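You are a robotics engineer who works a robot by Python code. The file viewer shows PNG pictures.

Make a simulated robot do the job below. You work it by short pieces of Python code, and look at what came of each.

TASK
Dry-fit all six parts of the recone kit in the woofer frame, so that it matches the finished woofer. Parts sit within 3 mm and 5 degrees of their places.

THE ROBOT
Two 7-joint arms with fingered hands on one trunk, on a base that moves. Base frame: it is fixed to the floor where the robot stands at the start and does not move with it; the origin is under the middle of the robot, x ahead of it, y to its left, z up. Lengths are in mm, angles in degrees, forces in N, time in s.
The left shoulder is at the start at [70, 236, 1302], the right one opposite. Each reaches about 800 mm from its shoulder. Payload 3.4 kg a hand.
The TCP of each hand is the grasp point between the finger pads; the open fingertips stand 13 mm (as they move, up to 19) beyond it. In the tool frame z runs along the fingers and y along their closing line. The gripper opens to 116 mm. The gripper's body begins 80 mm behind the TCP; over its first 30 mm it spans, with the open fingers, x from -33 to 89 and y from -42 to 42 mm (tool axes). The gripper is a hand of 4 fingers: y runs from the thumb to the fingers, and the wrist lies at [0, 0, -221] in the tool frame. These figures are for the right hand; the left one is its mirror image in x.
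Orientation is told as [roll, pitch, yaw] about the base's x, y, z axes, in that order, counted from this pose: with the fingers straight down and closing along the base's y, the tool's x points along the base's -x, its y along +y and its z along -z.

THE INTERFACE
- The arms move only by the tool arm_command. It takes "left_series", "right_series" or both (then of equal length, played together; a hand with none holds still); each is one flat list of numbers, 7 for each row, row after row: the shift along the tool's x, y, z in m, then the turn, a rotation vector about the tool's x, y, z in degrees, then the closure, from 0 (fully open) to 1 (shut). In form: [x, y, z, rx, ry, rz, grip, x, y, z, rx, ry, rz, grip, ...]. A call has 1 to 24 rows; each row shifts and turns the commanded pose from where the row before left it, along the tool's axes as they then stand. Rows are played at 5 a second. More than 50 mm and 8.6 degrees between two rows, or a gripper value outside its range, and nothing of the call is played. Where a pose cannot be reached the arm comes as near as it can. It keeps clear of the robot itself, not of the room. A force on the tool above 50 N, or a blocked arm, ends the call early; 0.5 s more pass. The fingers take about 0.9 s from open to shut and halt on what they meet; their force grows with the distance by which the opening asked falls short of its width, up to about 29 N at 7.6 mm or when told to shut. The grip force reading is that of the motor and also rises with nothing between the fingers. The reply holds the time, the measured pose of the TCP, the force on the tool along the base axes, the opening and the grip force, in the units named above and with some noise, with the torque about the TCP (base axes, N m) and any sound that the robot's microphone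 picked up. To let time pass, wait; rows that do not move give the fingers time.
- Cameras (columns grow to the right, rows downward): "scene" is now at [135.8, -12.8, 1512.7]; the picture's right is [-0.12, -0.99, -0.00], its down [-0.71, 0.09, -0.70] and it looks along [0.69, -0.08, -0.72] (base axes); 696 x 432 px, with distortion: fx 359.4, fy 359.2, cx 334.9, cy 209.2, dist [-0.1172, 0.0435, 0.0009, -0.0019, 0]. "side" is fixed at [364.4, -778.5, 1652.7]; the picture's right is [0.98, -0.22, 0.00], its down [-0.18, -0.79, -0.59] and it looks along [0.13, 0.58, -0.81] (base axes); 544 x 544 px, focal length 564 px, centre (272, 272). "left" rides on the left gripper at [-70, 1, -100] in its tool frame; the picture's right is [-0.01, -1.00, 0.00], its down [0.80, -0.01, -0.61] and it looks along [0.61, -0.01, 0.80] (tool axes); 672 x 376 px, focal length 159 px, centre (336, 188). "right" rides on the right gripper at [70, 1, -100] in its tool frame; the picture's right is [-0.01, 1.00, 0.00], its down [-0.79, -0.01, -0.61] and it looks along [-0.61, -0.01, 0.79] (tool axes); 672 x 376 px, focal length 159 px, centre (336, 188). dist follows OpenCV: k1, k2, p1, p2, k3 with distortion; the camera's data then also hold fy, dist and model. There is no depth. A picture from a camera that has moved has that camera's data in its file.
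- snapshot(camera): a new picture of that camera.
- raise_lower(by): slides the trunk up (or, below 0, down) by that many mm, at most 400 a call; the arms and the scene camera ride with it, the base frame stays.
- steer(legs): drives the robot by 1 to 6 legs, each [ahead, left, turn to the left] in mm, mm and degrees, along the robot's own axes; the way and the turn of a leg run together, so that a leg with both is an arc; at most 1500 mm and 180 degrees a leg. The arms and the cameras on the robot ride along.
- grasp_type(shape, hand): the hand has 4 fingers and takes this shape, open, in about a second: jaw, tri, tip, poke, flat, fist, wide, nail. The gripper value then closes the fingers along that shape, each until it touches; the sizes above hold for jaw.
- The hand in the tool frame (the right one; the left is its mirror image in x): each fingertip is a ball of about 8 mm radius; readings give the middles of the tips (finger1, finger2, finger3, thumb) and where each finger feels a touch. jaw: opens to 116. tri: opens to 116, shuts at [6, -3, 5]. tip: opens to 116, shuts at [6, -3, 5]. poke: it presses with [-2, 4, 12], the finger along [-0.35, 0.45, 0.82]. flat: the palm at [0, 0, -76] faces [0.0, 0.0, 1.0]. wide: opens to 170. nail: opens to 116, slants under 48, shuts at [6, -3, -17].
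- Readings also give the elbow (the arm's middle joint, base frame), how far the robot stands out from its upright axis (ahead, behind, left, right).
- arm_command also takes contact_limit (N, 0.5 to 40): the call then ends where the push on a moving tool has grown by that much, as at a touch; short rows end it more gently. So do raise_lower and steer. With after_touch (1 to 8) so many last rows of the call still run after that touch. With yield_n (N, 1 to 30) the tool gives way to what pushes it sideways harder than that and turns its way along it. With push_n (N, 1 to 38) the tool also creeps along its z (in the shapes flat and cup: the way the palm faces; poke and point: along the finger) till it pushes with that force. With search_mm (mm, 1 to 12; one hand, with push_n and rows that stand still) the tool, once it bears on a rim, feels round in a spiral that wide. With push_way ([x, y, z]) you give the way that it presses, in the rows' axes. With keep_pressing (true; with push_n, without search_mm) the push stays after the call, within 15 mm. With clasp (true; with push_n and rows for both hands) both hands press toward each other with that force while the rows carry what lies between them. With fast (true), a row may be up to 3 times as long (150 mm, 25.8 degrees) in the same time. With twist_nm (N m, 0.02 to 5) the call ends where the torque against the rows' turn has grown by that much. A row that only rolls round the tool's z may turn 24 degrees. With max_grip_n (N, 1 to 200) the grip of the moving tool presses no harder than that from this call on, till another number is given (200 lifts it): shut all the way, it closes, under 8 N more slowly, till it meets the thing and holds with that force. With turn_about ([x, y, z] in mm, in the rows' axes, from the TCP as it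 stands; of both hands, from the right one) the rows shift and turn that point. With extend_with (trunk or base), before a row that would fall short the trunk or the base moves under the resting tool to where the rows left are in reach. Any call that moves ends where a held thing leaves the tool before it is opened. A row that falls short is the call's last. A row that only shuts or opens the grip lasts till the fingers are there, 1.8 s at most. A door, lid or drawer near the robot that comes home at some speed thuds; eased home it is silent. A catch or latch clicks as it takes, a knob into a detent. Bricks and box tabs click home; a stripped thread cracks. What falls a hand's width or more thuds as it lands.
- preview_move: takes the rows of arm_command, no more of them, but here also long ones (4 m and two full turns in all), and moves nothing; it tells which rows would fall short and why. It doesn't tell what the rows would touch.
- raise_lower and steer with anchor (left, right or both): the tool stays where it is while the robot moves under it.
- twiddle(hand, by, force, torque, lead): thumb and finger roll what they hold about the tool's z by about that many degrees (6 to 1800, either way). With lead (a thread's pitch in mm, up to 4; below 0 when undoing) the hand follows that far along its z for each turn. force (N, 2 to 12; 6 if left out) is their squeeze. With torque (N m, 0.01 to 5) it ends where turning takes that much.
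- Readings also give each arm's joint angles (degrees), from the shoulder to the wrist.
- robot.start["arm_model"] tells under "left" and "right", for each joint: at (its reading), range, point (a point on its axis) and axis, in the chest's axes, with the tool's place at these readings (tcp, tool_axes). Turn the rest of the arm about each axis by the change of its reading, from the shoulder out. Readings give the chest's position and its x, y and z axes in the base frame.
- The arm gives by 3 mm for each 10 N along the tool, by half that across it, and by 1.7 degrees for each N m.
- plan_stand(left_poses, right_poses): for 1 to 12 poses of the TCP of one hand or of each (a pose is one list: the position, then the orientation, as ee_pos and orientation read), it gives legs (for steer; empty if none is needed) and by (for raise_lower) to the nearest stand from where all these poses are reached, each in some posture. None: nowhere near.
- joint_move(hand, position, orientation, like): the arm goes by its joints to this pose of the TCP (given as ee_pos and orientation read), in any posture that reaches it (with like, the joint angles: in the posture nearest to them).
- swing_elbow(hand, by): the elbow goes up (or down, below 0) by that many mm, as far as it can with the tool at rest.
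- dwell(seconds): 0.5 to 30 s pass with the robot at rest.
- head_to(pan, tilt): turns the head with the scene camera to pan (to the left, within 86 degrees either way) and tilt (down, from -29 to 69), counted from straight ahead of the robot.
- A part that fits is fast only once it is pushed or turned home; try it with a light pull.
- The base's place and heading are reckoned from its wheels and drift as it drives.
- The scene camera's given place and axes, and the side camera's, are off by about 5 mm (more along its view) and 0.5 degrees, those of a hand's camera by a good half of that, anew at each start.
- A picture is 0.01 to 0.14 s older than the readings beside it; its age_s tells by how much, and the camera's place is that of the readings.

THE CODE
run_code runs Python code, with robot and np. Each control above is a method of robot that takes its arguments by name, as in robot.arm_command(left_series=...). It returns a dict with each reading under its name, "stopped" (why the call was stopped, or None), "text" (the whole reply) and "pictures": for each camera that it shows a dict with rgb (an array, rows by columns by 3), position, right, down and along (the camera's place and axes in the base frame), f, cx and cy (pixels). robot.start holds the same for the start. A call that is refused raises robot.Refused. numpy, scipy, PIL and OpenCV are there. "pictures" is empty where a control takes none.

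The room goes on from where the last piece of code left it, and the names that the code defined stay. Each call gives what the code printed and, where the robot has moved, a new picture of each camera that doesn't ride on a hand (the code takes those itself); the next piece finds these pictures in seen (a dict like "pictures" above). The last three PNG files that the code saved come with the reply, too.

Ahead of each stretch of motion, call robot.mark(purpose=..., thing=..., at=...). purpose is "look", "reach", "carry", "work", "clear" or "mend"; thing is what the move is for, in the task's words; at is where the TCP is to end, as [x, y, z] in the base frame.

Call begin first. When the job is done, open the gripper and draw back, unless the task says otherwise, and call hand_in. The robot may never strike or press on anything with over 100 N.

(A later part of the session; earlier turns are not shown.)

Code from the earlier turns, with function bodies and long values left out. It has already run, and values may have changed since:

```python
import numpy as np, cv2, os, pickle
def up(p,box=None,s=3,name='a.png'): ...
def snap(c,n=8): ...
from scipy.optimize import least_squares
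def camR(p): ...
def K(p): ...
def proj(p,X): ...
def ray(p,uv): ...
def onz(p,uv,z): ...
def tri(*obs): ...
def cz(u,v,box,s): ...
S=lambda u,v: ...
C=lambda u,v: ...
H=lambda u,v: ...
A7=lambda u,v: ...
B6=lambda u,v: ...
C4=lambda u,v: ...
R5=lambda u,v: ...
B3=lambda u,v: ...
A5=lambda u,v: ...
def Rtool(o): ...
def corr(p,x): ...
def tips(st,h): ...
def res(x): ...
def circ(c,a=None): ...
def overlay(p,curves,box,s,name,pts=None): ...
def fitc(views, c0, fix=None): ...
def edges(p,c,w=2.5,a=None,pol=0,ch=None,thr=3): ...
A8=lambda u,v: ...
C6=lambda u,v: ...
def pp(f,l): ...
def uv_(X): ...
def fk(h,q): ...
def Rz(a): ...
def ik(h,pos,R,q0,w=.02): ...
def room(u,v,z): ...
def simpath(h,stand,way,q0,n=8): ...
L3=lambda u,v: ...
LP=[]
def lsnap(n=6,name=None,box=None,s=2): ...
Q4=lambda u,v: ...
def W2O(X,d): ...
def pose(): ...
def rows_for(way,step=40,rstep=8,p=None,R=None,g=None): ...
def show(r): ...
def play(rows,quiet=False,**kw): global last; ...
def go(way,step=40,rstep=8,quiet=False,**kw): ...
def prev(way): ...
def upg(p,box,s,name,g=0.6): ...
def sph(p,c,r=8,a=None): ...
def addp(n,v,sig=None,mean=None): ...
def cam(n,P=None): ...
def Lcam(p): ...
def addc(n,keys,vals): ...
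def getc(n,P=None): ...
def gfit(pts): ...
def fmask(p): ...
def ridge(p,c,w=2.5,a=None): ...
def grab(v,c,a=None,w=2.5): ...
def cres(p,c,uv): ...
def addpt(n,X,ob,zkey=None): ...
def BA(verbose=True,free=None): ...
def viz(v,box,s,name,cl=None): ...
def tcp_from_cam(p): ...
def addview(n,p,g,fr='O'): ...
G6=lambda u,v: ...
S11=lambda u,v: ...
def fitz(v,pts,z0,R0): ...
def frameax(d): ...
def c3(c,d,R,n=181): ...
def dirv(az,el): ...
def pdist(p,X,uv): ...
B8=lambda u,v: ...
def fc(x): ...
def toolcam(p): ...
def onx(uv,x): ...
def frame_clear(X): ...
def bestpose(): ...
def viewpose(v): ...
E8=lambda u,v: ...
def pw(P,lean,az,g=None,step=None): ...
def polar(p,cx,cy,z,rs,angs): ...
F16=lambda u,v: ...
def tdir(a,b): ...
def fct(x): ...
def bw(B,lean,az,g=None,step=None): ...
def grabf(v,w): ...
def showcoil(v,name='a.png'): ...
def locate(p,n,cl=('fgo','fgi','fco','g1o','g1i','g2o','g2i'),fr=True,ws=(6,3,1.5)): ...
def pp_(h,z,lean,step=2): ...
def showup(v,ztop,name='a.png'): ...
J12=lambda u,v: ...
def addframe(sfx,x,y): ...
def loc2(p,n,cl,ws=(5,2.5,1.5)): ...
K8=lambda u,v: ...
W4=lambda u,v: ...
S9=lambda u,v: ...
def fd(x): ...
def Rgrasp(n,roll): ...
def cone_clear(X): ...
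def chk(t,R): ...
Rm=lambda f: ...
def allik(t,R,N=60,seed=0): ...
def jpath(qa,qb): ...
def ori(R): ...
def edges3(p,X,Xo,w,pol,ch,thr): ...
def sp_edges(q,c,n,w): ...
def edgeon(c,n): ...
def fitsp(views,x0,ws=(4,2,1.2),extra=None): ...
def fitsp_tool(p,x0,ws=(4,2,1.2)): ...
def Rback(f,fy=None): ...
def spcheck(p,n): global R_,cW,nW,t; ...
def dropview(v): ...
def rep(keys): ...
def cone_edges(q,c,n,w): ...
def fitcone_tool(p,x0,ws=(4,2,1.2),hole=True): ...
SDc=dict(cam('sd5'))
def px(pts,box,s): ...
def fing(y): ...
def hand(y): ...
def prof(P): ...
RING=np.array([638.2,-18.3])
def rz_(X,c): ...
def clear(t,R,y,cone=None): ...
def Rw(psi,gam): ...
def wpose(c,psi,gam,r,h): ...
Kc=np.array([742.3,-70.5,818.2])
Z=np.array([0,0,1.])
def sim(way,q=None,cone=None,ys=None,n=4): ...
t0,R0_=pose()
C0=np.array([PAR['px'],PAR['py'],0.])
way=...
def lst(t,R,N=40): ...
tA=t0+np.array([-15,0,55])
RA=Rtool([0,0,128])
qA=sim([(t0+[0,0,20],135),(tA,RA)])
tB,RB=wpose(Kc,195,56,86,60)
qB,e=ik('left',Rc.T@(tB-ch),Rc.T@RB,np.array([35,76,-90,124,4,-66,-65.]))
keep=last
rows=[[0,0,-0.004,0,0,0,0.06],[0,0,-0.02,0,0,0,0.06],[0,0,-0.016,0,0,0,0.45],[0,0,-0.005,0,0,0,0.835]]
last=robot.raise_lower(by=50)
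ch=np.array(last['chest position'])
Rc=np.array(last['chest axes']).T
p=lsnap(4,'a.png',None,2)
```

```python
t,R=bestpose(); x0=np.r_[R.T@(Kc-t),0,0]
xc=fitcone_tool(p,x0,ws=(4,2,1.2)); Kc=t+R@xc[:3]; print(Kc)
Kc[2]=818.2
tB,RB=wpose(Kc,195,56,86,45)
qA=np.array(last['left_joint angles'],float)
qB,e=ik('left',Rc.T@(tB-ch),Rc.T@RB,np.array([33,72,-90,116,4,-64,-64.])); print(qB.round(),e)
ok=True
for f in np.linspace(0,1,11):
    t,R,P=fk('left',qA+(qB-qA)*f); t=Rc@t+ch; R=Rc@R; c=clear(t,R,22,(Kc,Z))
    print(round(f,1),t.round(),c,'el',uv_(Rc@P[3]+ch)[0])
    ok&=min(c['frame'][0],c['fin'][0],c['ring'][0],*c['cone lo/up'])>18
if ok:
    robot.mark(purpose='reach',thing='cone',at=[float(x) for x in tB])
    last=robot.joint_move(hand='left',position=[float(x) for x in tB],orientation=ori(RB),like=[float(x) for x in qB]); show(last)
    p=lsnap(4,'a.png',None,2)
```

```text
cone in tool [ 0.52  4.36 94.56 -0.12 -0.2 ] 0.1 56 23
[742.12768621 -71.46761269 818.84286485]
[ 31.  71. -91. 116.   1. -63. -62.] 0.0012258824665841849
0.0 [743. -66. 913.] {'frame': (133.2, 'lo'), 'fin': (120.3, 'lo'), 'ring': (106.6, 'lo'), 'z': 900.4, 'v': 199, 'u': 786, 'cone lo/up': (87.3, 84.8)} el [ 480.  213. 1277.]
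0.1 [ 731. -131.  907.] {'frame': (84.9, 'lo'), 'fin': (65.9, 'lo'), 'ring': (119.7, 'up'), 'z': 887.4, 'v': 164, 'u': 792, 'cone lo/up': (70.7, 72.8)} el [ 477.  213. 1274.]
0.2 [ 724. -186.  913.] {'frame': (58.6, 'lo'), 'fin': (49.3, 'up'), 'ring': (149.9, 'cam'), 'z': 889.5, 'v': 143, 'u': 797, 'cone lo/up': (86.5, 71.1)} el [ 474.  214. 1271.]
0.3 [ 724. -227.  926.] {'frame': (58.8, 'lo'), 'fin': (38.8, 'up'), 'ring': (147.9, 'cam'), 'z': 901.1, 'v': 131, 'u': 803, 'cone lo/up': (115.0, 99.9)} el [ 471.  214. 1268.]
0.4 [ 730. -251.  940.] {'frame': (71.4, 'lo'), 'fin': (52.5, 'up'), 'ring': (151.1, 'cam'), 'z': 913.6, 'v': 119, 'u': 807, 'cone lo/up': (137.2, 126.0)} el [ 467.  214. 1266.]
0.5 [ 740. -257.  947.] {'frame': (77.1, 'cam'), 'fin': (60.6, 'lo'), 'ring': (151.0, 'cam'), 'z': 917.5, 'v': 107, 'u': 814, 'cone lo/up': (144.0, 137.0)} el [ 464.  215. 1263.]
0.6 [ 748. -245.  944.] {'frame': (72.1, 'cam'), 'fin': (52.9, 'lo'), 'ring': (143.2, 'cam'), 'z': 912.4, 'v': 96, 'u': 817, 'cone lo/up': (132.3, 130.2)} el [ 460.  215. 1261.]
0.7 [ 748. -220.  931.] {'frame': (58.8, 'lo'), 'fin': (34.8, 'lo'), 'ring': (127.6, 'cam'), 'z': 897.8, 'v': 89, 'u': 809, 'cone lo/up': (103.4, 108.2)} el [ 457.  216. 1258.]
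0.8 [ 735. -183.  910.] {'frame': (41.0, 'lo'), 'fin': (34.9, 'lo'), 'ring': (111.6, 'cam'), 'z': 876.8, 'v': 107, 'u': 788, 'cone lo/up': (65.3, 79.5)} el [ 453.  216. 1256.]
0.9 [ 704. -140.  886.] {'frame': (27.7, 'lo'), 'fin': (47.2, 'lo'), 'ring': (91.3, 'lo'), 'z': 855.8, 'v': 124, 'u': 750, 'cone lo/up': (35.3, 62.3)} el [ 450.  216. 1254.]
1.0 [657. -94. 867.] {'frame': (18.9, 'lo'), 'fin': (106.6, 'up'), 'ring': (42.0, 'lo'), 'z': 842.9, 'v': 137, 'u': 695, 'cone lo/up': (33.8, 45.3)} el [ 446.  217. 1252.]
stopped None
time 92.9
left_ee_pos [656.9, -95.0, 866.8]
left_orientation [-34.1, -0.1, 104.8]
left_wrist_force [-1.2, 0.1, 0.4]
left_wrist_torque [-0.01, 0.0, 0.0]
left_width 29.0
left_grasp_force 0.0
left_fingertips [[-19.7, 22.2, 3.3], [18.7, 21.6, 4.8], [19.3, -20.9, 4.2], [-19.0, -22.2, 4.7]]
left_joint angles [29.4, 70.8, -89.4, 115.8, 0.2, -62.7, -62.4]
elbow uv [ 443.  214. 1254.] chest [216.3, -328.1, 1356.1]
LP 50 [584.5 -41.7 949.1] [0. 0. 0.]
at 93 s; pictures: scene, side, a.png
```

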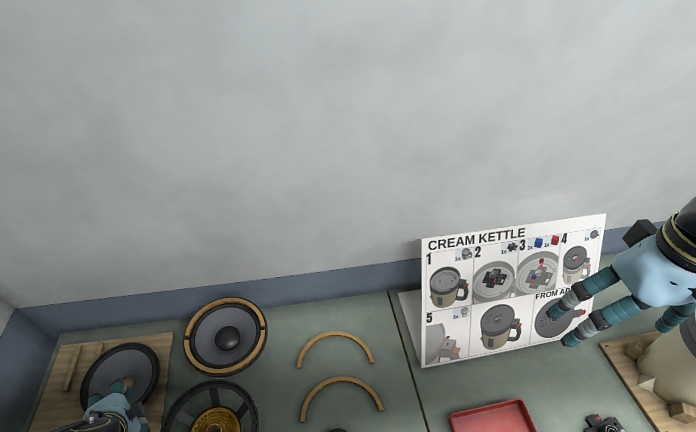

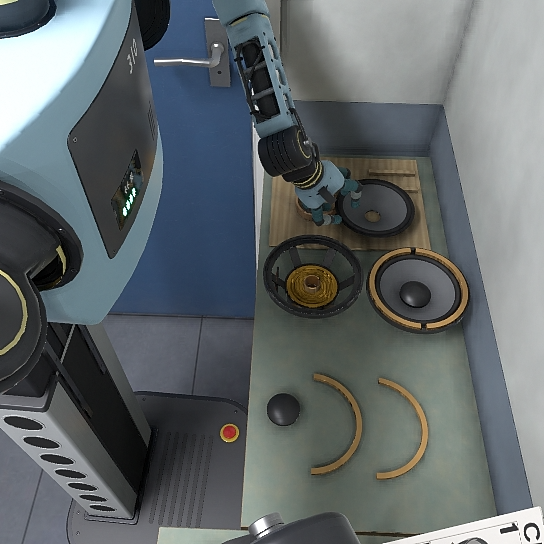

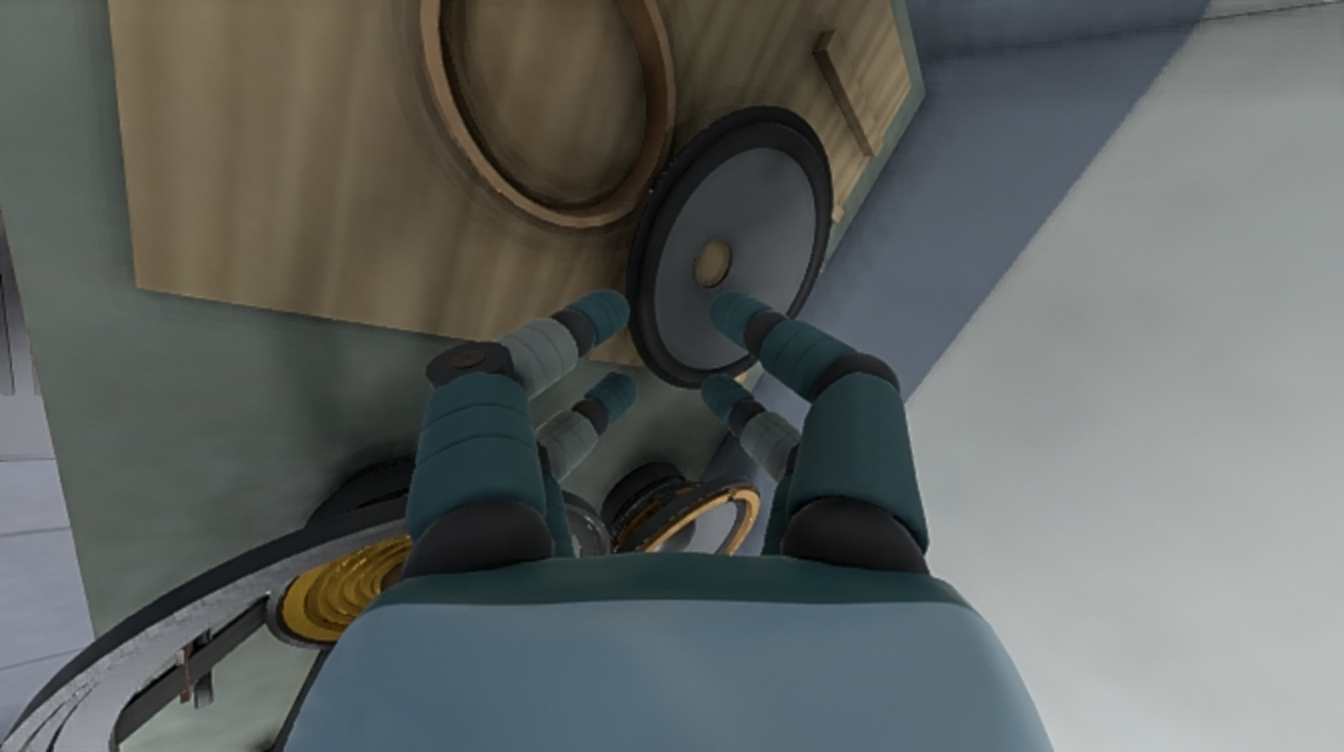

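```python
def wcam(p,t,R):
    q=toolcam(p); q=dict(q); q['position']=t+R@q['position']
    for k in['right','down','along']: q[k]=R@q[k]
    return q
def fitcone_w(q,c,tilt=(0,0),ws=(4,2,1.2),hole=True,fixz=False):
    x=np.r_[c,tilt].astype(float)
    for w in ws:
        e1,e2=cone_edges(q,x[:3],tdir(x[3],x[4]),w); m=fmask(q)
        def f(x):
            c=x[:3]; n=tdir(x[3],x[4]); return np.r_[pdist(q,c3(c,n,63.67,361),e1),pdist(q,c3(c-29.4*n,n,15.16,121),e2)*.7 if hole and len(e2) else [],(x[3:]-np.array(tilt))*(3 if fixz else 0)]
        so=least_squares(f,x,loss='soft_l1',f_scale=.3); x=so.x
    print('cone',x.round(2),np.median(np.abs(so.fun)).round(2),len(e1),len(e2)); return x,e1,e2
t,R=bestpose(); q=wcam(p,t,R)
x,e1,e2=fitcone_w(q,Kc,fixz=True)
overlay(q,[c3(x[:3],Z,63.67,181),c3(x[:3],Z,79.9,181),circ([*RING,804.3,43.5]),circ([C0[0],C0[1],860,87.7]),circ([C0[0],C0[1],847,87.7])],(0,0,448,376),3,'a.png',pts=np.r_[e1,e2])
print(t,tB)
```

```text
cone [740.76 -72.17 818.1    0.53  -0.1 ] 0.19 65 24
[657.0165859  -94.84706901 866.68212273] [656.57342635 -94.39180752 867.01357283]
at 93 s; pictures: a.png
```

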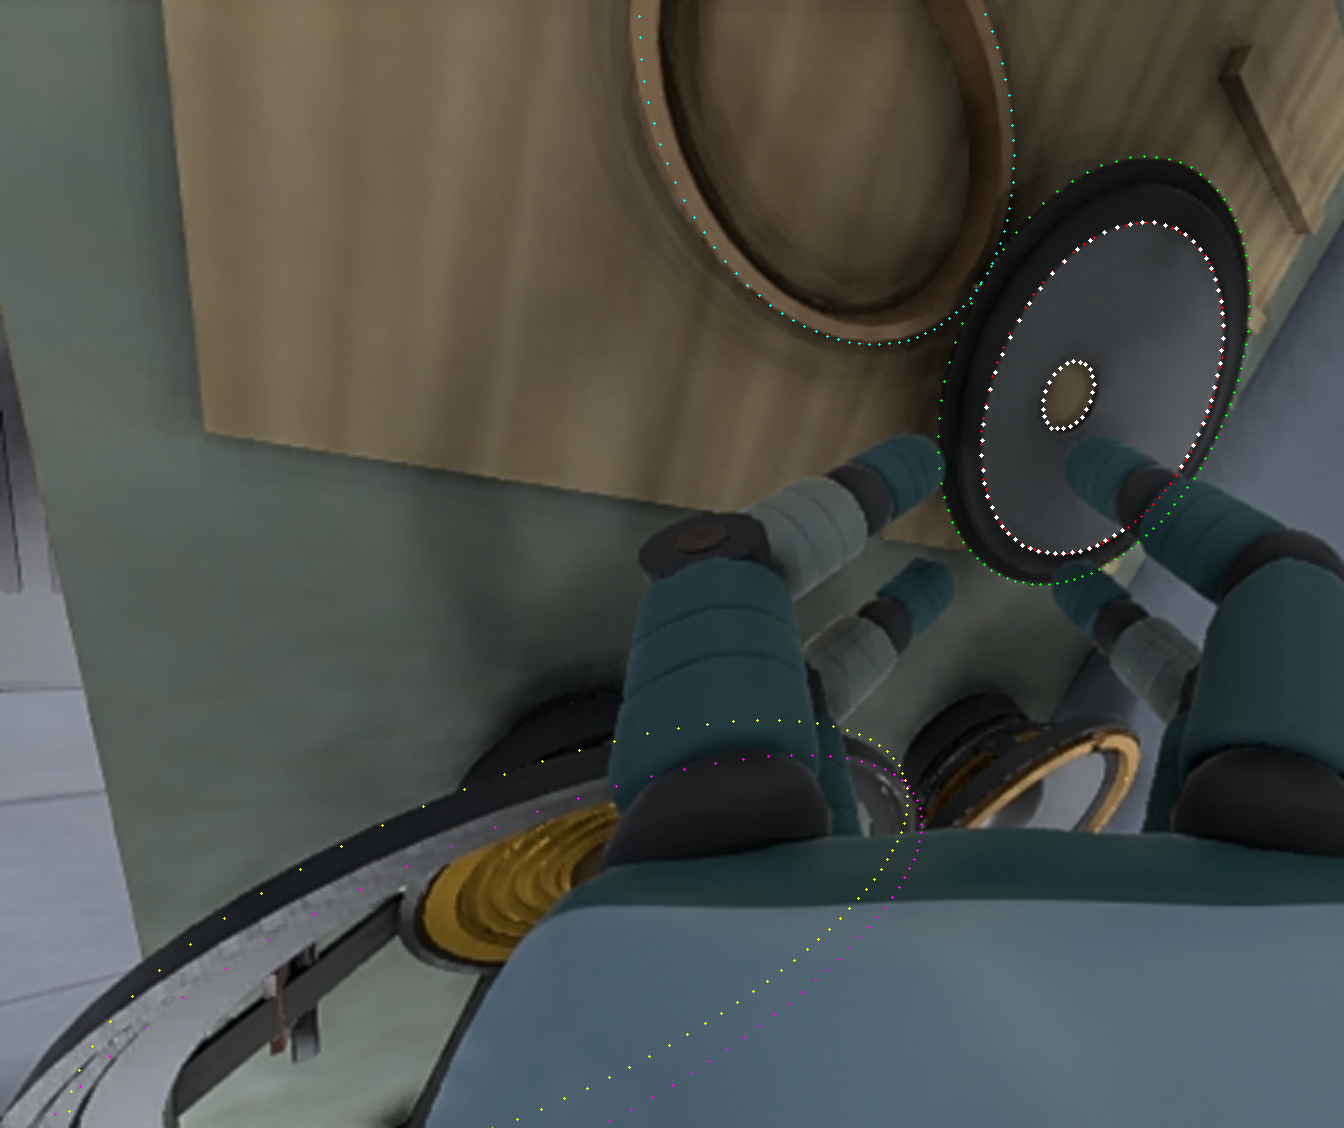

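```python
Kc=np.array([741.2,-72.0,818.2]); PSI=194.5
pl=[(56,84,6,22),(52,75,1.5,22),(48,66,-1.5,21),(44,58,-4,18),(42,54,-5.5,16)]
way=[]
for gam,r,h,y in pl:
    t,R=wpose(Kc,PSI,gam,r,h); c=clear(t,R,y,(Kc,Z)); print(gam,r,h,c)
    way.append((t,R,1-(2*y-15)/170,14))
rows=rows_for(way,p=bestpose()[0],R=bestpose()[1]); print(len(rows))
pv=robot.preview_move(left_series=[float(x) for r_ in rows for x in r_])['text']; print(pv)
if 'fall short' not in pv.split('\n')[0] or 'no' in pv.split('\n')[0][:25]:
    robot.mark(purpose='reach',thing='cone',at=[float(x) for x in way[-1][0]])
    play(rows)
    p=lsnap(4,'a.png',None,2)
```

```text
56 84 6 {'frame': (13.1, 'lo'), 'fin': (104.7, 'up'), 'ring': (11.0, 'lo'), 'z': 803.9, 'v': 138, 'u': 695, 'cone lo/up': (16.3, 6.3)}
52 75 1.5 {'frame': (11.9, 'body'), 'fin': (104.3, 'up'), 'ring': (7.7, 'lo'), 'z': 798.2, 'v': 139, 'u': 702, 'cone lo/up': (9.0, 5.2)}
48 66 -1.5 {'frame': (11.3, 'body'), 'fin': (104.1, 'up'), 'ring': (7.2, 'lo'), 'z': 794.6, 'v': 140, 'u': 708, 'cone lo/up': (5.1, 6.9)}
44 58 -4 {'frame': (9.4, 'body'), 'fin': (103.4, 'up'), 'ring': (6.8, 'lo'), 'z': 793.3, 'v': 141, 'u': 713, 'cone lo/up': (3.7, 7.1)}
42 54 -5.5 {'frame': (7.4, 'body'), 'fin': (103.1, 'up'), 'ring': (6.3, 'lo'), 'z': 792.8, 'v': 141, 'u': 715, 'cone lo/up': (3.3, 6.0)}
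7
every row is in reach
left fingertips at the last pose, as now bent (base frame): [[669.0, -71.0, 797.0], [679.0, -107.0, 797.0], [706.0, -100.0, 829.0], [698.0, -63.0, 829.0]]
stopped None
time 95.0
left_ee_pos [686.1, -85.2, 816.8]
left_orientation [-48.0, 0.1, 104.7]
left_wrist_force [0.5, 0.7, -0.7]
left_wrist_torque [0.02, 0.01, 0.02]
left_width 16.0
left_grasp_force 0.0
left_fingertips [[-18.2, 16.0, 5.0], [19.9, 16.6, 5.5], [18.3, -16.9, 4.0], [-19.0, -17.0, 4.9]]
left_joint angles [23.4, 58.1, -90.5, 96.7, -20.5, -64.9, -49.2]
elbow uv [ 451.  183. 1200.] chest [216.2, -328.1, 1356.1]
>> left joints allow a turn about the tool's z of: [150.0, -320.0]
LP 51 [597.1 -37.6 882. ] [0. 0. 0.]
at 95 s; pictures: scene, side, a.png
```

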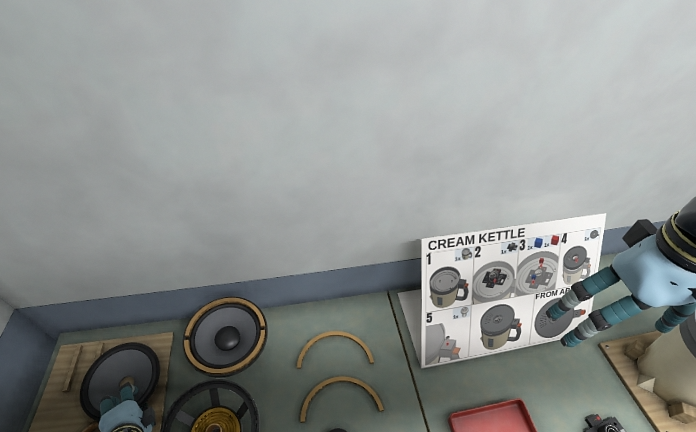

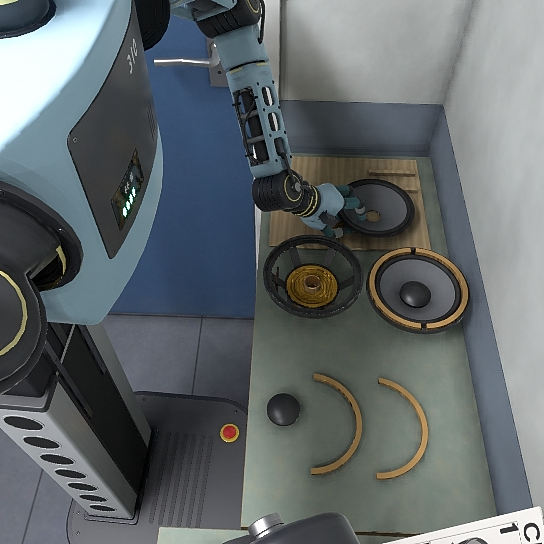

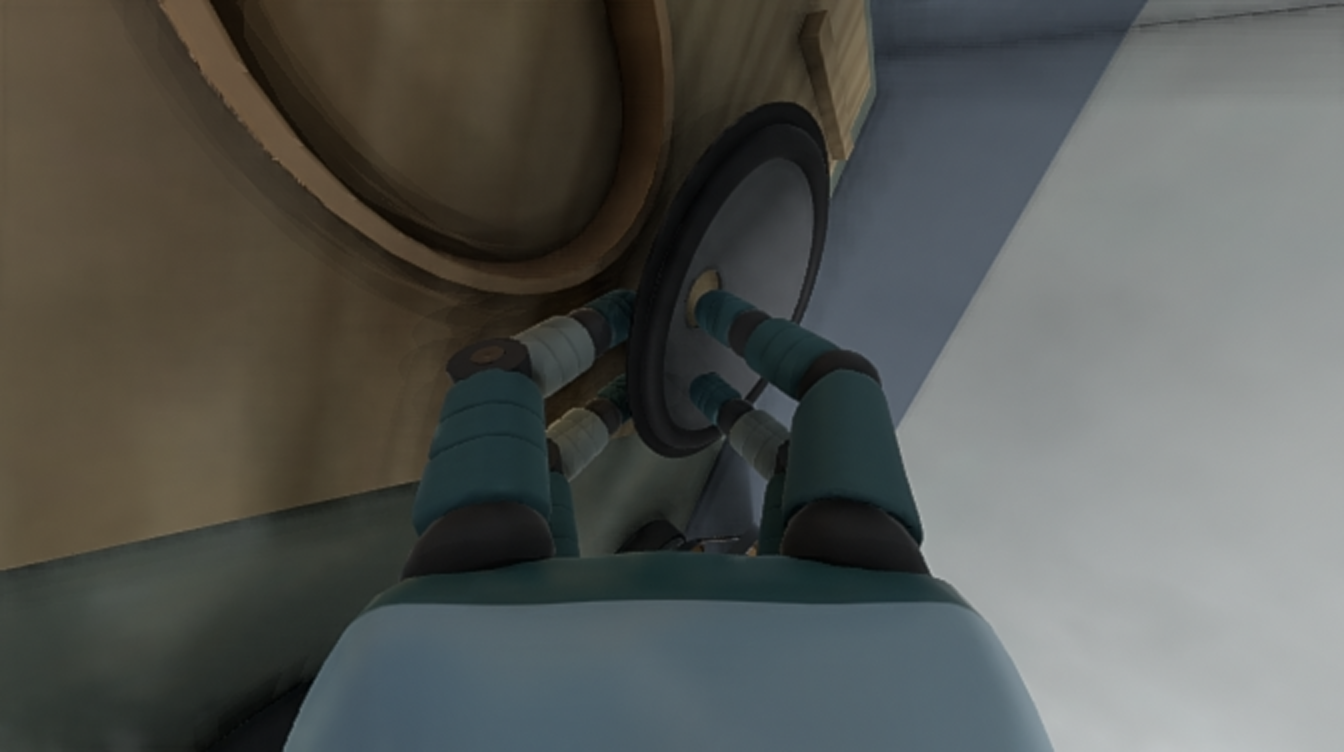

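```python
t,R=bestpose(); q=wcam(p,t,R)
def fitcone2(q,x,ws=(3,1.5,1),fix=0,hole=True,viz=None):
    x=np.array(x,float); t0_=x[3:].copy(); G=[1/3]*3
    im=q['rgb'].astype(float); teal=(im[...,1]-im[...,0]>9)&(im[...,2]-im[...,0]>12)&(np.abs(im[...,2]-im[...,1])<.3*im[...,1])&((im[...,1]-im[...,0])>.25*im[...,1])
    m=cv2.dilate(teal.astype(np.uint8),np.ones((7,7),np.uint8))>0
    keep=lambda e: e[~m[np.clip(e[:,1].round().astype(int),0,375),np.clip(e[:,0].round().astype(int),0,671)]] if len(e) else np.zeros((0,2))
    for w in ws:
        c,n=x[:3],tdir(x[3],x[4])
        e1=keep(edges3(q,c3(c,n,63.67,121)[:-1],c3(c,n,64.67,121)[:-1],w,-1,G,3))
        e2=keep(edges3(q,c3(c-29.4*n,n,15.16,25)[:-1],c3(c-29.4*n,n,16.16,25)[:-1],w,-1,[1,0,-.7],4)) if hole else np.zeros((0,2))
        def f(x):
            c=x[:3]; n=tdir(x[3],x[4]); return np.r_[pdist(q,c3(c,n,63.67,361),e1),pdist(q,c3(c-29.4*n,n,15.16,121),e2)*.7 if len(e2) else [],(x[3:]-t0_)*fix]
        so=least_squares(f,x,loss='cauchy',f_scale=.3); x=so.x
    print('cone',x.round(2),np.median(np.abs(so.fun)).round(2),len(e1),len(e2))
    if viz:
        c,n=x[:3],tdir(x[3],x[4]); q2=dict(q); q2['rgb']=(255*(q['rgb']/255.)**.6).astype(np.uint8)
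        overlay(q2,[c3(c,n,63.67,181),c3(c,n,79.9,181),c3(c-3*n,n,79.9,181),c3(c-29.4*n,n,15.16,61)],viz,5,'a.png',pts=np.r_[e1,e2])
    return x
x=fitcone2(q,np.r_[Kc,0,0],viz=(250,40,450,240))
print(clear(t,R,16.5,(x[:3],tdir(x[3],x[4]))))
M=t+4.6*R[:,2]; print('pinch point r,h',np.hypot(*(M-x[:3])[:2]),(M-x[:3])[2],'lateral',(x[:3]-t)@R[:,0])
```

```text
cone [742.8  -72.34 818.08   1.06  -0.03] 0.21 91 14
{'frame': (8.1, 'body'), 'fin': (103.7, 'up'), 'ring': (6.1, 'lo'), 'z': 792.9, 'v': 142, 'u': 716, 'cone lo/up': (4.3, 5.8)}
pinch point r,h 54.218177607618365 -4.9077868000429135 lateral 1.4142275639514514
at 95 s; pictures: a.png
```

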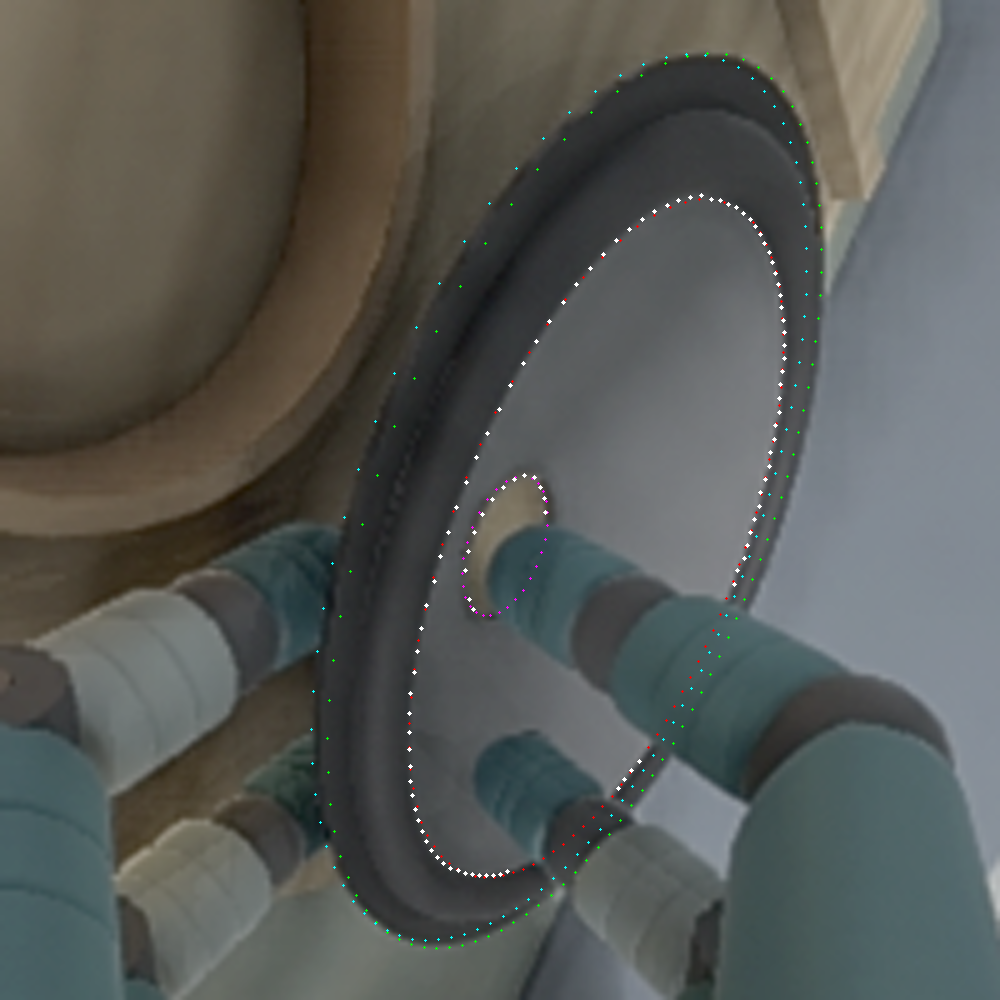

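```python
robot.mark(purpose='reach',thing='cone',at=[686,-85,819])
t,R=pose()
rows=rows_for([(t+[0,0,1],R,1.0),(t+[0,0,2],R,1.0),(t+[0,0,3],R,1.0),(t+[0,0,4],R,1.0),(t+[0,0,5],R,1.0)])
play(rows,max_grip_n=7)
p=lsnap(1,'a.png',None,2)
```

```text
stopped None
time 96.8
left_ee_pos [684.0, -86.8, 821.0]
left_orientation [-48.1, 0.2, 104.8]
left_wrist_force [0.1, 0.6, 0.3]
left_wrist_torque [0.05, -0.02, 0.01]
left_width 0.0
left_grasp_force 7.1
left_fingertips [[-19.4, 7.9, 4.2], [19.0, 7.4, 3.4], [18.8, -7.8, 3.1], [-18.6, -5.1, 4.4]]
left_joint angles [23.4, 58.8, -90.4, 97.9, -20.3, -65.5, -49.5]
elbow uv [ 450.  182. 1206.] chest [216.2, -328.1, 1356.0]
>> left_touch: [[-18.5, 1.7, 3.7], [17.2, 0.3, 3.0], [19.9, -0.9, 4.8], [-18.8, -0.4, 4.5]]
>> left joints allow a turn about the tool's z of: [150.0, -320.0]
LP 52 [596.1 -38.8 887.4] [0. 0. 0.]
at 97 s; pictures: scene, side, a.png
```

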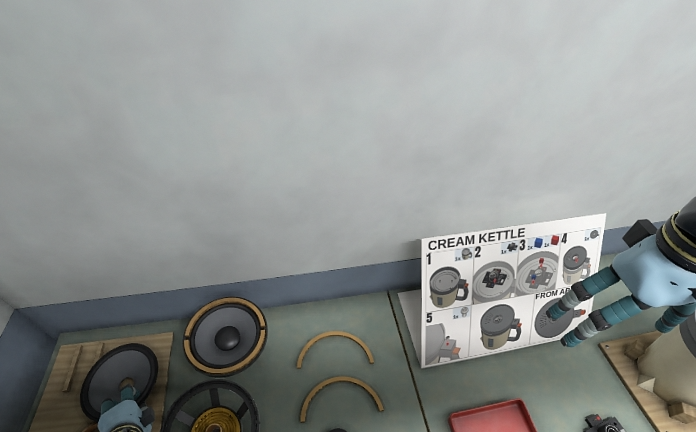

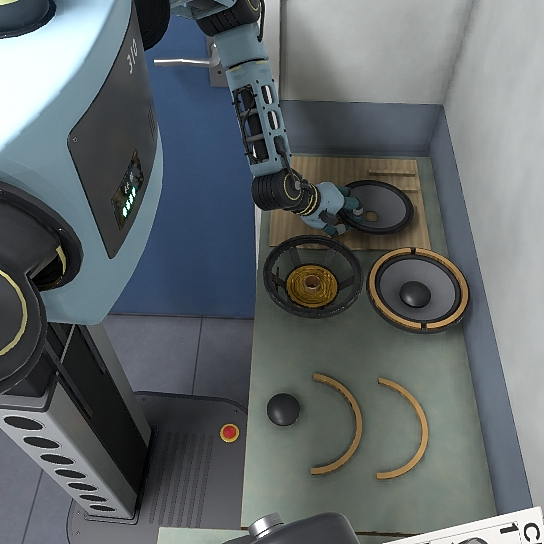

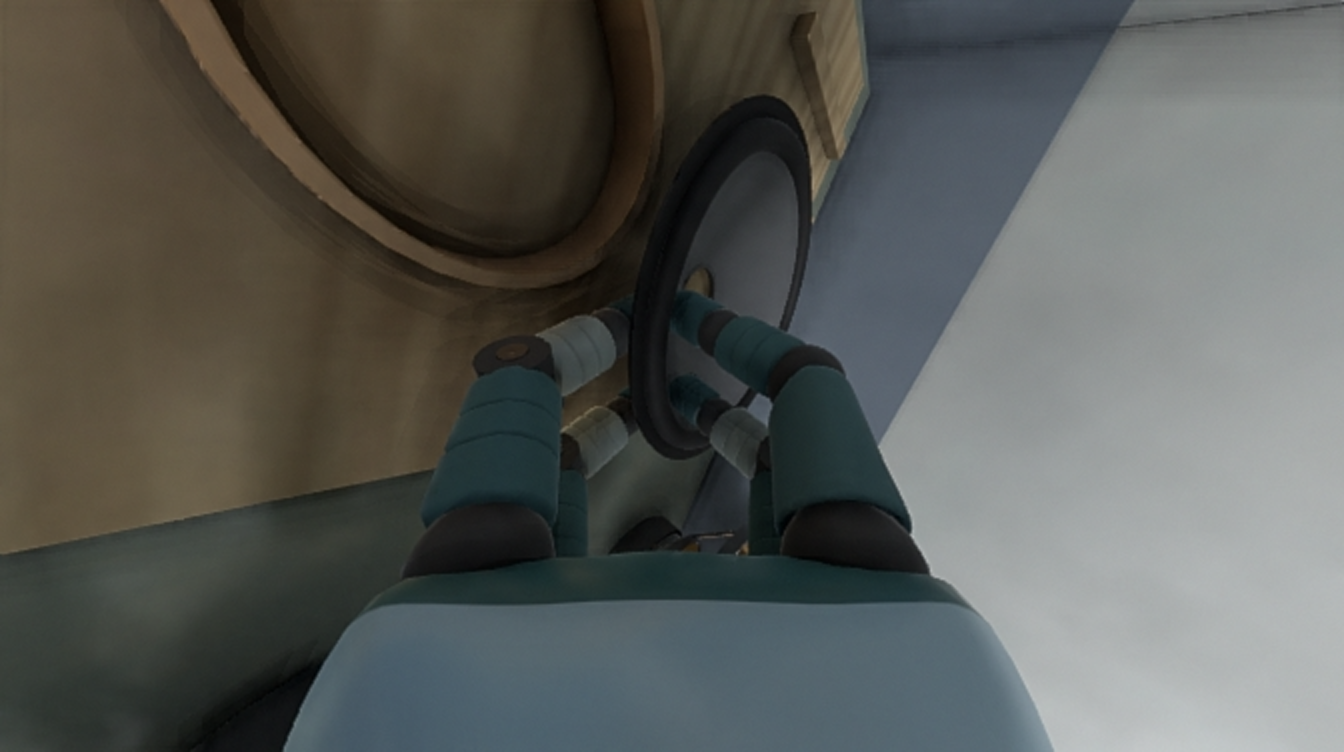

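```python
p52=p; tq,Rq=bestpose()
robot.mark(purpose='carry',thing='cone',at=[520,-208,880])
t,R=pose()
play(rows_for([(t+[0,0,7],R,1.0),(t+[0,0,22],R,1.0)]))
p=lsnap(1,'a.png',None,2)
```

```text
stopped None
time 97.8
left_ee_pos [685.0, -85.5, 843.1]
left_orientation [-47.9, 0.1, 104.8]
left_wrist_force [0.3, -0.1, -0.8]
left_wrist_torque [0.03, 0.03, 0.01]
left_width 0.0
left_grasp_force 6.7
left_fingertips [[-19.4, 7.9, 4.2], [19.0, 7.4, 3.4], [18.8, -7.8, 3.1], [-18.6, -5.1, 4.4]]
left_joint angles [24.1, 62.3, -89.7, 103.6, -18.8, -67.0, -51.6]
elbow uv [ 447.  196. 1216.] chest [216.1, -328.1, 1356.0]
>> left_touch: [[-17.6, 1.6, 4.5], [17.4, 0.9, 4.4], [20.4, -1.5, 3.6], [-19.2, 0.4, 4.4]]
>> left joints allow a turn about the tool's z of: [140.0, -320.0]
LP 53 [594.5 -38.6 908.6] [0. 0. 0.]
at 98 s; pictures: scene, side, a.png
```

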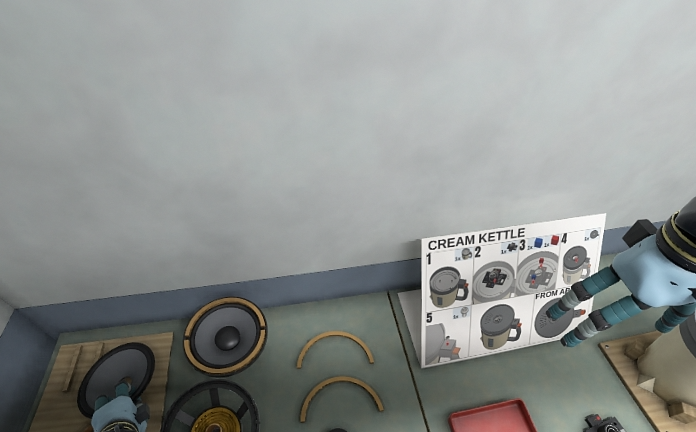

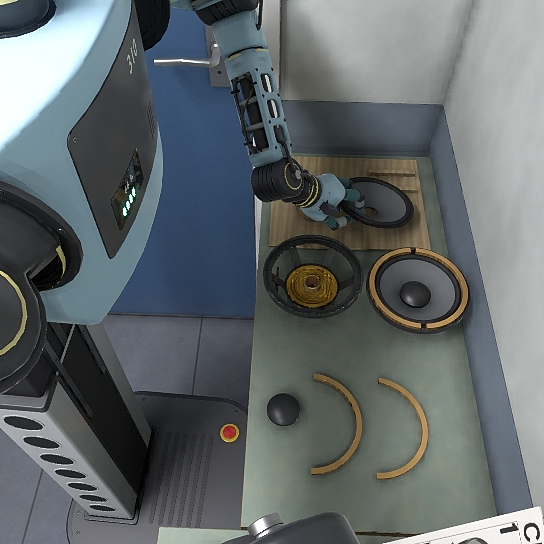

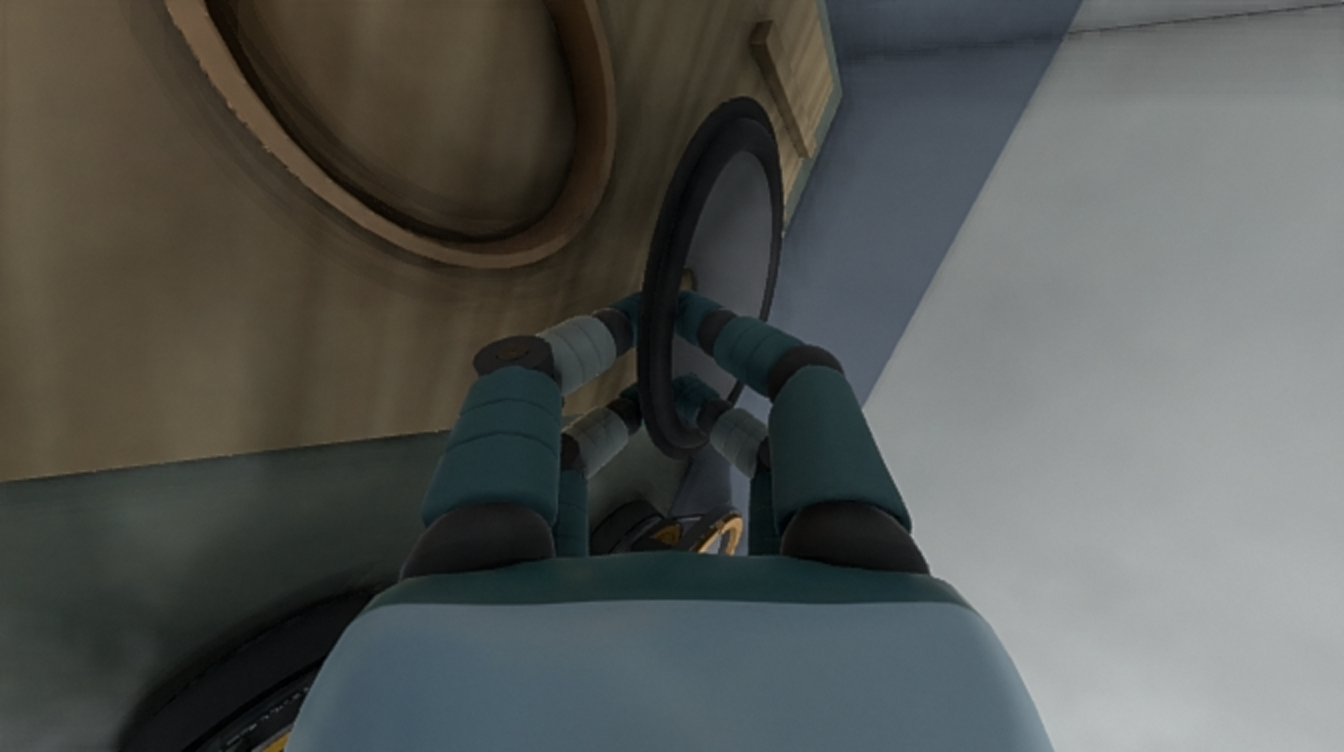

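```python
from scipy.ndimage import map_coordinates, gaussian_filter
from scipy.spatial import ConvexHull
def sdist(q,c,n,Rr,E):
    # signed pixel distance of image points E from projected circle (positive outside)
    def g(E_):
        d=ray(q,E_); s=((c-q['position'])@n)/(d@n); X=q['position']+d*s[:,None]
        w=(d@n); return (np.sum((X-c)**2,1)-Rr**2)*w**2
    f0=g(E); gx=(g(E+[.3,0])-g(E-[.3,0]))/.6; gy=(g(E+[0,.3])-g(E-[0,.3]))/.6
    return f0/np.hypot(gx,gy)
CM=dict(Rf=79.9,tf=2.2,hr=4.3,Ri=63.67,Ro=74.7)
def cmodel(M):
    a=np.radians(np.linspace(0,180,13)); rc=(M['Ri']+M['Ro'])/2; ra=(M['Ro']-M['Ri'])/2
    roll=[(rc+ra*np.cos(t_),M['hr']*np.sin(t_)) for t_ in a]
    return [(M['Rf'],0),(M['Rf'],-M['tf'])]+roll[1:8], roll[5:]
def cres2(q,c,n,Eo,Ei,M):
    o,i=cmodel(M); r=[]
    if len(Eo): r.append(np.min([sdist(q,c+n*h,n,R_,Eo) for R_,h in o],0))
    if len(Ei): r.append(np.max([sdist(q,c+n*h,n,R_,Ei) for R_,h in i],0))
    return np.concatenate(r)
def fingmask(q,t,R,y,pad=2):
    S_,L_=hand(y); m=np.zeros(q['rgb'].shape[:2],np.uint8); X=t+S_[:,:3]@R.T
    for x_,r_,l in zip(X,S_[:,3],L_):
        if l=='up':
            uv=proj(q,x_[None])[0]; dep=(x_-q['position'])@q['along']
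            if dep>20: cv2.circle(m,(int(uv[0]),int(uv[1])),int(r_*q['f']/dep+pad),1,-1)
    return m>0
def cedges(q,c,n,M,w,mask=None,thr=2.5):
    o,i=cmodel(M); g=(255*(q['rgb']/255.)**.7).mean(2); cc=proj(q,c[None])[0]; out=[]
    for cl,outer in((o,True),(i,False)):
        P=np.concatenate([proj(q,c3(c+n*h,n,R_,181)) for R_,h in cl])
        if outer: P=P[ConvexHull(P).vertices]
        else:
            d=np.max([sdist(q,c+n*h,n,R_,P) for R_,h in cl],0); P=P[d<.05]
            if len(P)<10: out.append(np.zeros((0,2))); continue
            P=P[ConvexHull(P).vertices]
        P=np.r_[P,P[:1]]; s=np.r_[0,np.cumsum(np.linalg.norm(np.diff(P,axis=0),axis=1))]; ss=np.arange(0,s[-1],max(2.5,s[-1]/140))
        at=lambda u: np.c_[np.interp(u%s[-1],s,P[:,0]),np.interp(u%s[-1],s,P[:,1])]
        Q=at(ss); T_=at(ss+1.5)-at(ss-1.5); T_/=np.linalg.norm(T_,axis=1)[:,None]; N=np.c_[T_[:,1],-T_[:,0]]; N*=np.sign(np.sum(N*(Q-P.mean(0)),1))[:,None]
        u=np.arange(-w-.5,w+.51,.1); E=[]
        for qi,ni,ti in zip(Q,N,T_):
            if not(3<qi[0]<g.shape[1]-4 and 3<qi[1]<g.shape[0]-4) or (mask is not None and mask[int(qi[1]),int(qi[0])]): continue
            v=np.mean([map_coordinates(g,[qi[1]+u*ni[1]+k*ti[1],qi[0]+u*ni[0]+k*ti[0]],order=1) for k in(-.8,0,.8)],0)
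            d=(gaussian_filter(v,5,order=1)*10*(1 if outer else -1))[5:-5]; j=d.argmax()
            if 0<j<len(d)-1 and d[j]>thr: E.append(qi+u[5+j]*ni)
        out.append(np.array(E).reshape(-1,2))
    return out
def nrm(a): 
    n=np.array([np.tan(np.radians(a[0])),np.tan(np.radians(a[1])),1]); return n/np.linalg.norm(n)
def fitcone3(views,x,ws=(6,3,1.5),M=None,viz=None):
    M=M or CM; x=np.array(x,float)
    for w in ws:
        Es=[cedges(q,x[:3],nrm(x[3:]),M,w*k,m) for q,m,k in views]
        f=lambda x: np.concatenate([cres2(q,x[:3],nrm(x[3:]),Eo,Ei,M) for (q,m,k),(Eo,Ei) in zip(views,Es)])
        so=least_squares(f,x,loss='cauchy',f_scale=max(.3,w/5)); x=so.x
    print('cone',x.round(2),'res',np.median(np.abs(so.fun)).round(2),[(len(a),len(b)) for a,b in Es])
    if viz:
        q=dict(views[0][0]); q['rgb']=(255*(q['rgb']/255.)**.6).astype(np.uint8); c,n=x[:3],nrm(x[3:])
        overlay(q,[c3(c,n,63.67,181),c3(c,n,79.9,181),c3(c-29.4*n,n,15.5,61)],viz,5,'a.png',pts=np.r_[Es[0][0],Es[0][1]])
    return x,Es
# calibrate the profile on earlier level views
cal=[]
for i,yy,x0 in((51,16.5,np.r_[Kc,0,0]),(50,21.5,np.r_[Kc,0,0]),(49,21.5,np.r_[Kc,0,0]),(37,93,np.r_[743.7,-69.3,818.2,0,0])):
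    t,R=tcp_from_cam(LP[i]); q=wcam(LP[i],t,R); x,Es=fitcone3([(q,fingmask(q,t,R,yy),1)],x0,ws=(3,1.5)); cal.append((q,x,Es[0]))
def f(v):
    M=dict(CM,Rf=v[0],tf=v[1],hr=v[2]); return np.concatenate([cres2(q,v[3+5*j:6+5*j],nrm(v[6+5*j:8+5*j]),*E,M) for j,(q,x,E) in enumerate(cal)]+[np.array([v[6+5*j:8+5*j] for j in range(len(cal))]).ravel()*1.5])
so=least_squares(f,np.r_[79.9,2.2,4.3,np.concatenate([c[1] for c in cal])],loss='cauchy',f_scale=.3); print(so.x[:3].round(2),so.x[3:].reshape(-1,5).round(2),np.median(np.abs(so.fun)))
```

```text
cone [743.4  -72.6  816.99   0.11  -0.1 ] res 0.2 [(113, 111)]
cone [741.46 -71.93 817.14  -0.05  -0.09] res 0.19 [(117, 107)]
cone [742.61 -71.17 817.93   0.26   0.46] res 0.18 [(121, 116)]
cone [743.37 -69.43 818.46   0.05   0.36] res 0.16 [(134, 140)]
[79.5   0.97  4.57] [[742.71 -72.49 817.15   0.2   -0.09]
 [740.79 -71.89 817.71   0.01  -0.16]
 [742.51 -71.08 818.77   0.48   0.1 ]
 [743.32 -69.37 819.     0.27   0.13]] 0.1001085387528742
at 98 s; pictures: none, as the robot has not moved
```

```python
CM.update(Rf=79.55,tf=1.0,hr=4.55)
def cone_init(t,R,psi,al,r=54,h=-5.5):
    e=np.array([np.cos(np.radians(psi)),np.sin(np.radians(psi)),0]); a=np.radians(al)
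    n=Z*np.cos(a)-e*np.sin(a); er=e*np.cos(a)+Z*np.sin(a); c=t+4*R[:,2]-er*r-n*h
    return np.r_[c,np.degrees(np.arctan(n[:2]/n[2]))]
def inhand(x,t,R):
    c,n=x[:3],nrm(x[3:]); cT,nT=R.T@(c-t),R.T@n; D=np.array([0,0,4.])-cT; h=D@nT
    print('in hand c',cT.round(2),'n',nT.round(4),'angle',np.degrees(np.arctan2(-nT[2],-nT[1])).round(2),'pinch r,h',np.linalg.norm(D-h*nT).round(2),h.round(2),'tilt',np.degrees(np.arccos(n[2])).round(2))
    return cT,nT
t,R=tcp_from_cam(p52); q=wcam(p52,t,R); x,_=fitcone3([(q,fingmask(q,t,R,7),1)],cone_init(t,R,PSI,7)); inhand(x,t,R)
t,R=tcp_from_cam(p); q=wcam(p,t,R); x,_=fitcone3([(q,fingmask(q,t,R,7),1)],cone_init(t,R,PSI,15)); inhand(x,t,R)
p=lsnap(4); t,R=tcp_from_cam(p); q=wcam(p,t,R); x,_=fitcone3([(q,fingmask(q,t,R,7),1)],x,ws=(3,1.5),viz=(250,40,450,240)); cT,nT=inhand(x,t,R)
s=snap('side',4); SDc['rgb']=s['rgb']; c,n=x[:3],nrm(x[3:])
overlay(SDc,[c3(c,n,63.67,121),c3(c,n,79.6,121)],(300,150,440,250),8,'b.png');
```

```text
cone [740.85 -72.47 819.95   3.23   3.73] res 0.11 [(116, 92)]
in hand c [ -0.81 -36.66  43.03] n [-0.0454 -0.789  -0.6128] angle 37.83 pinch r,h 53.32 -5.04 tilt 4.93
cone [738.82 -72.89 833.56  10.72   6.46] res 0.11 [(113, 81)]
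in hand c [ -0.67 -30.93  47.76] n [-0.0558 -0.8641 -0.5003] angle 30.07 pinch r,h 53.38 -4.87 tilt 12.43
LP 54 [594.5 -38.6 908.6] [0. 0. 0.]
cone [738.94 -72.86 833.47  10.7    6.44] res 0.11 [(113, 82)]
in hand c [ -0.67 -30.95  47.91] n [-0.0556 -0.8639 -0.5006] angle 30.09 pinch r,h 53.51 -4.79 tilt 12.41
at 98 s; pictures: a.png, b.png
```

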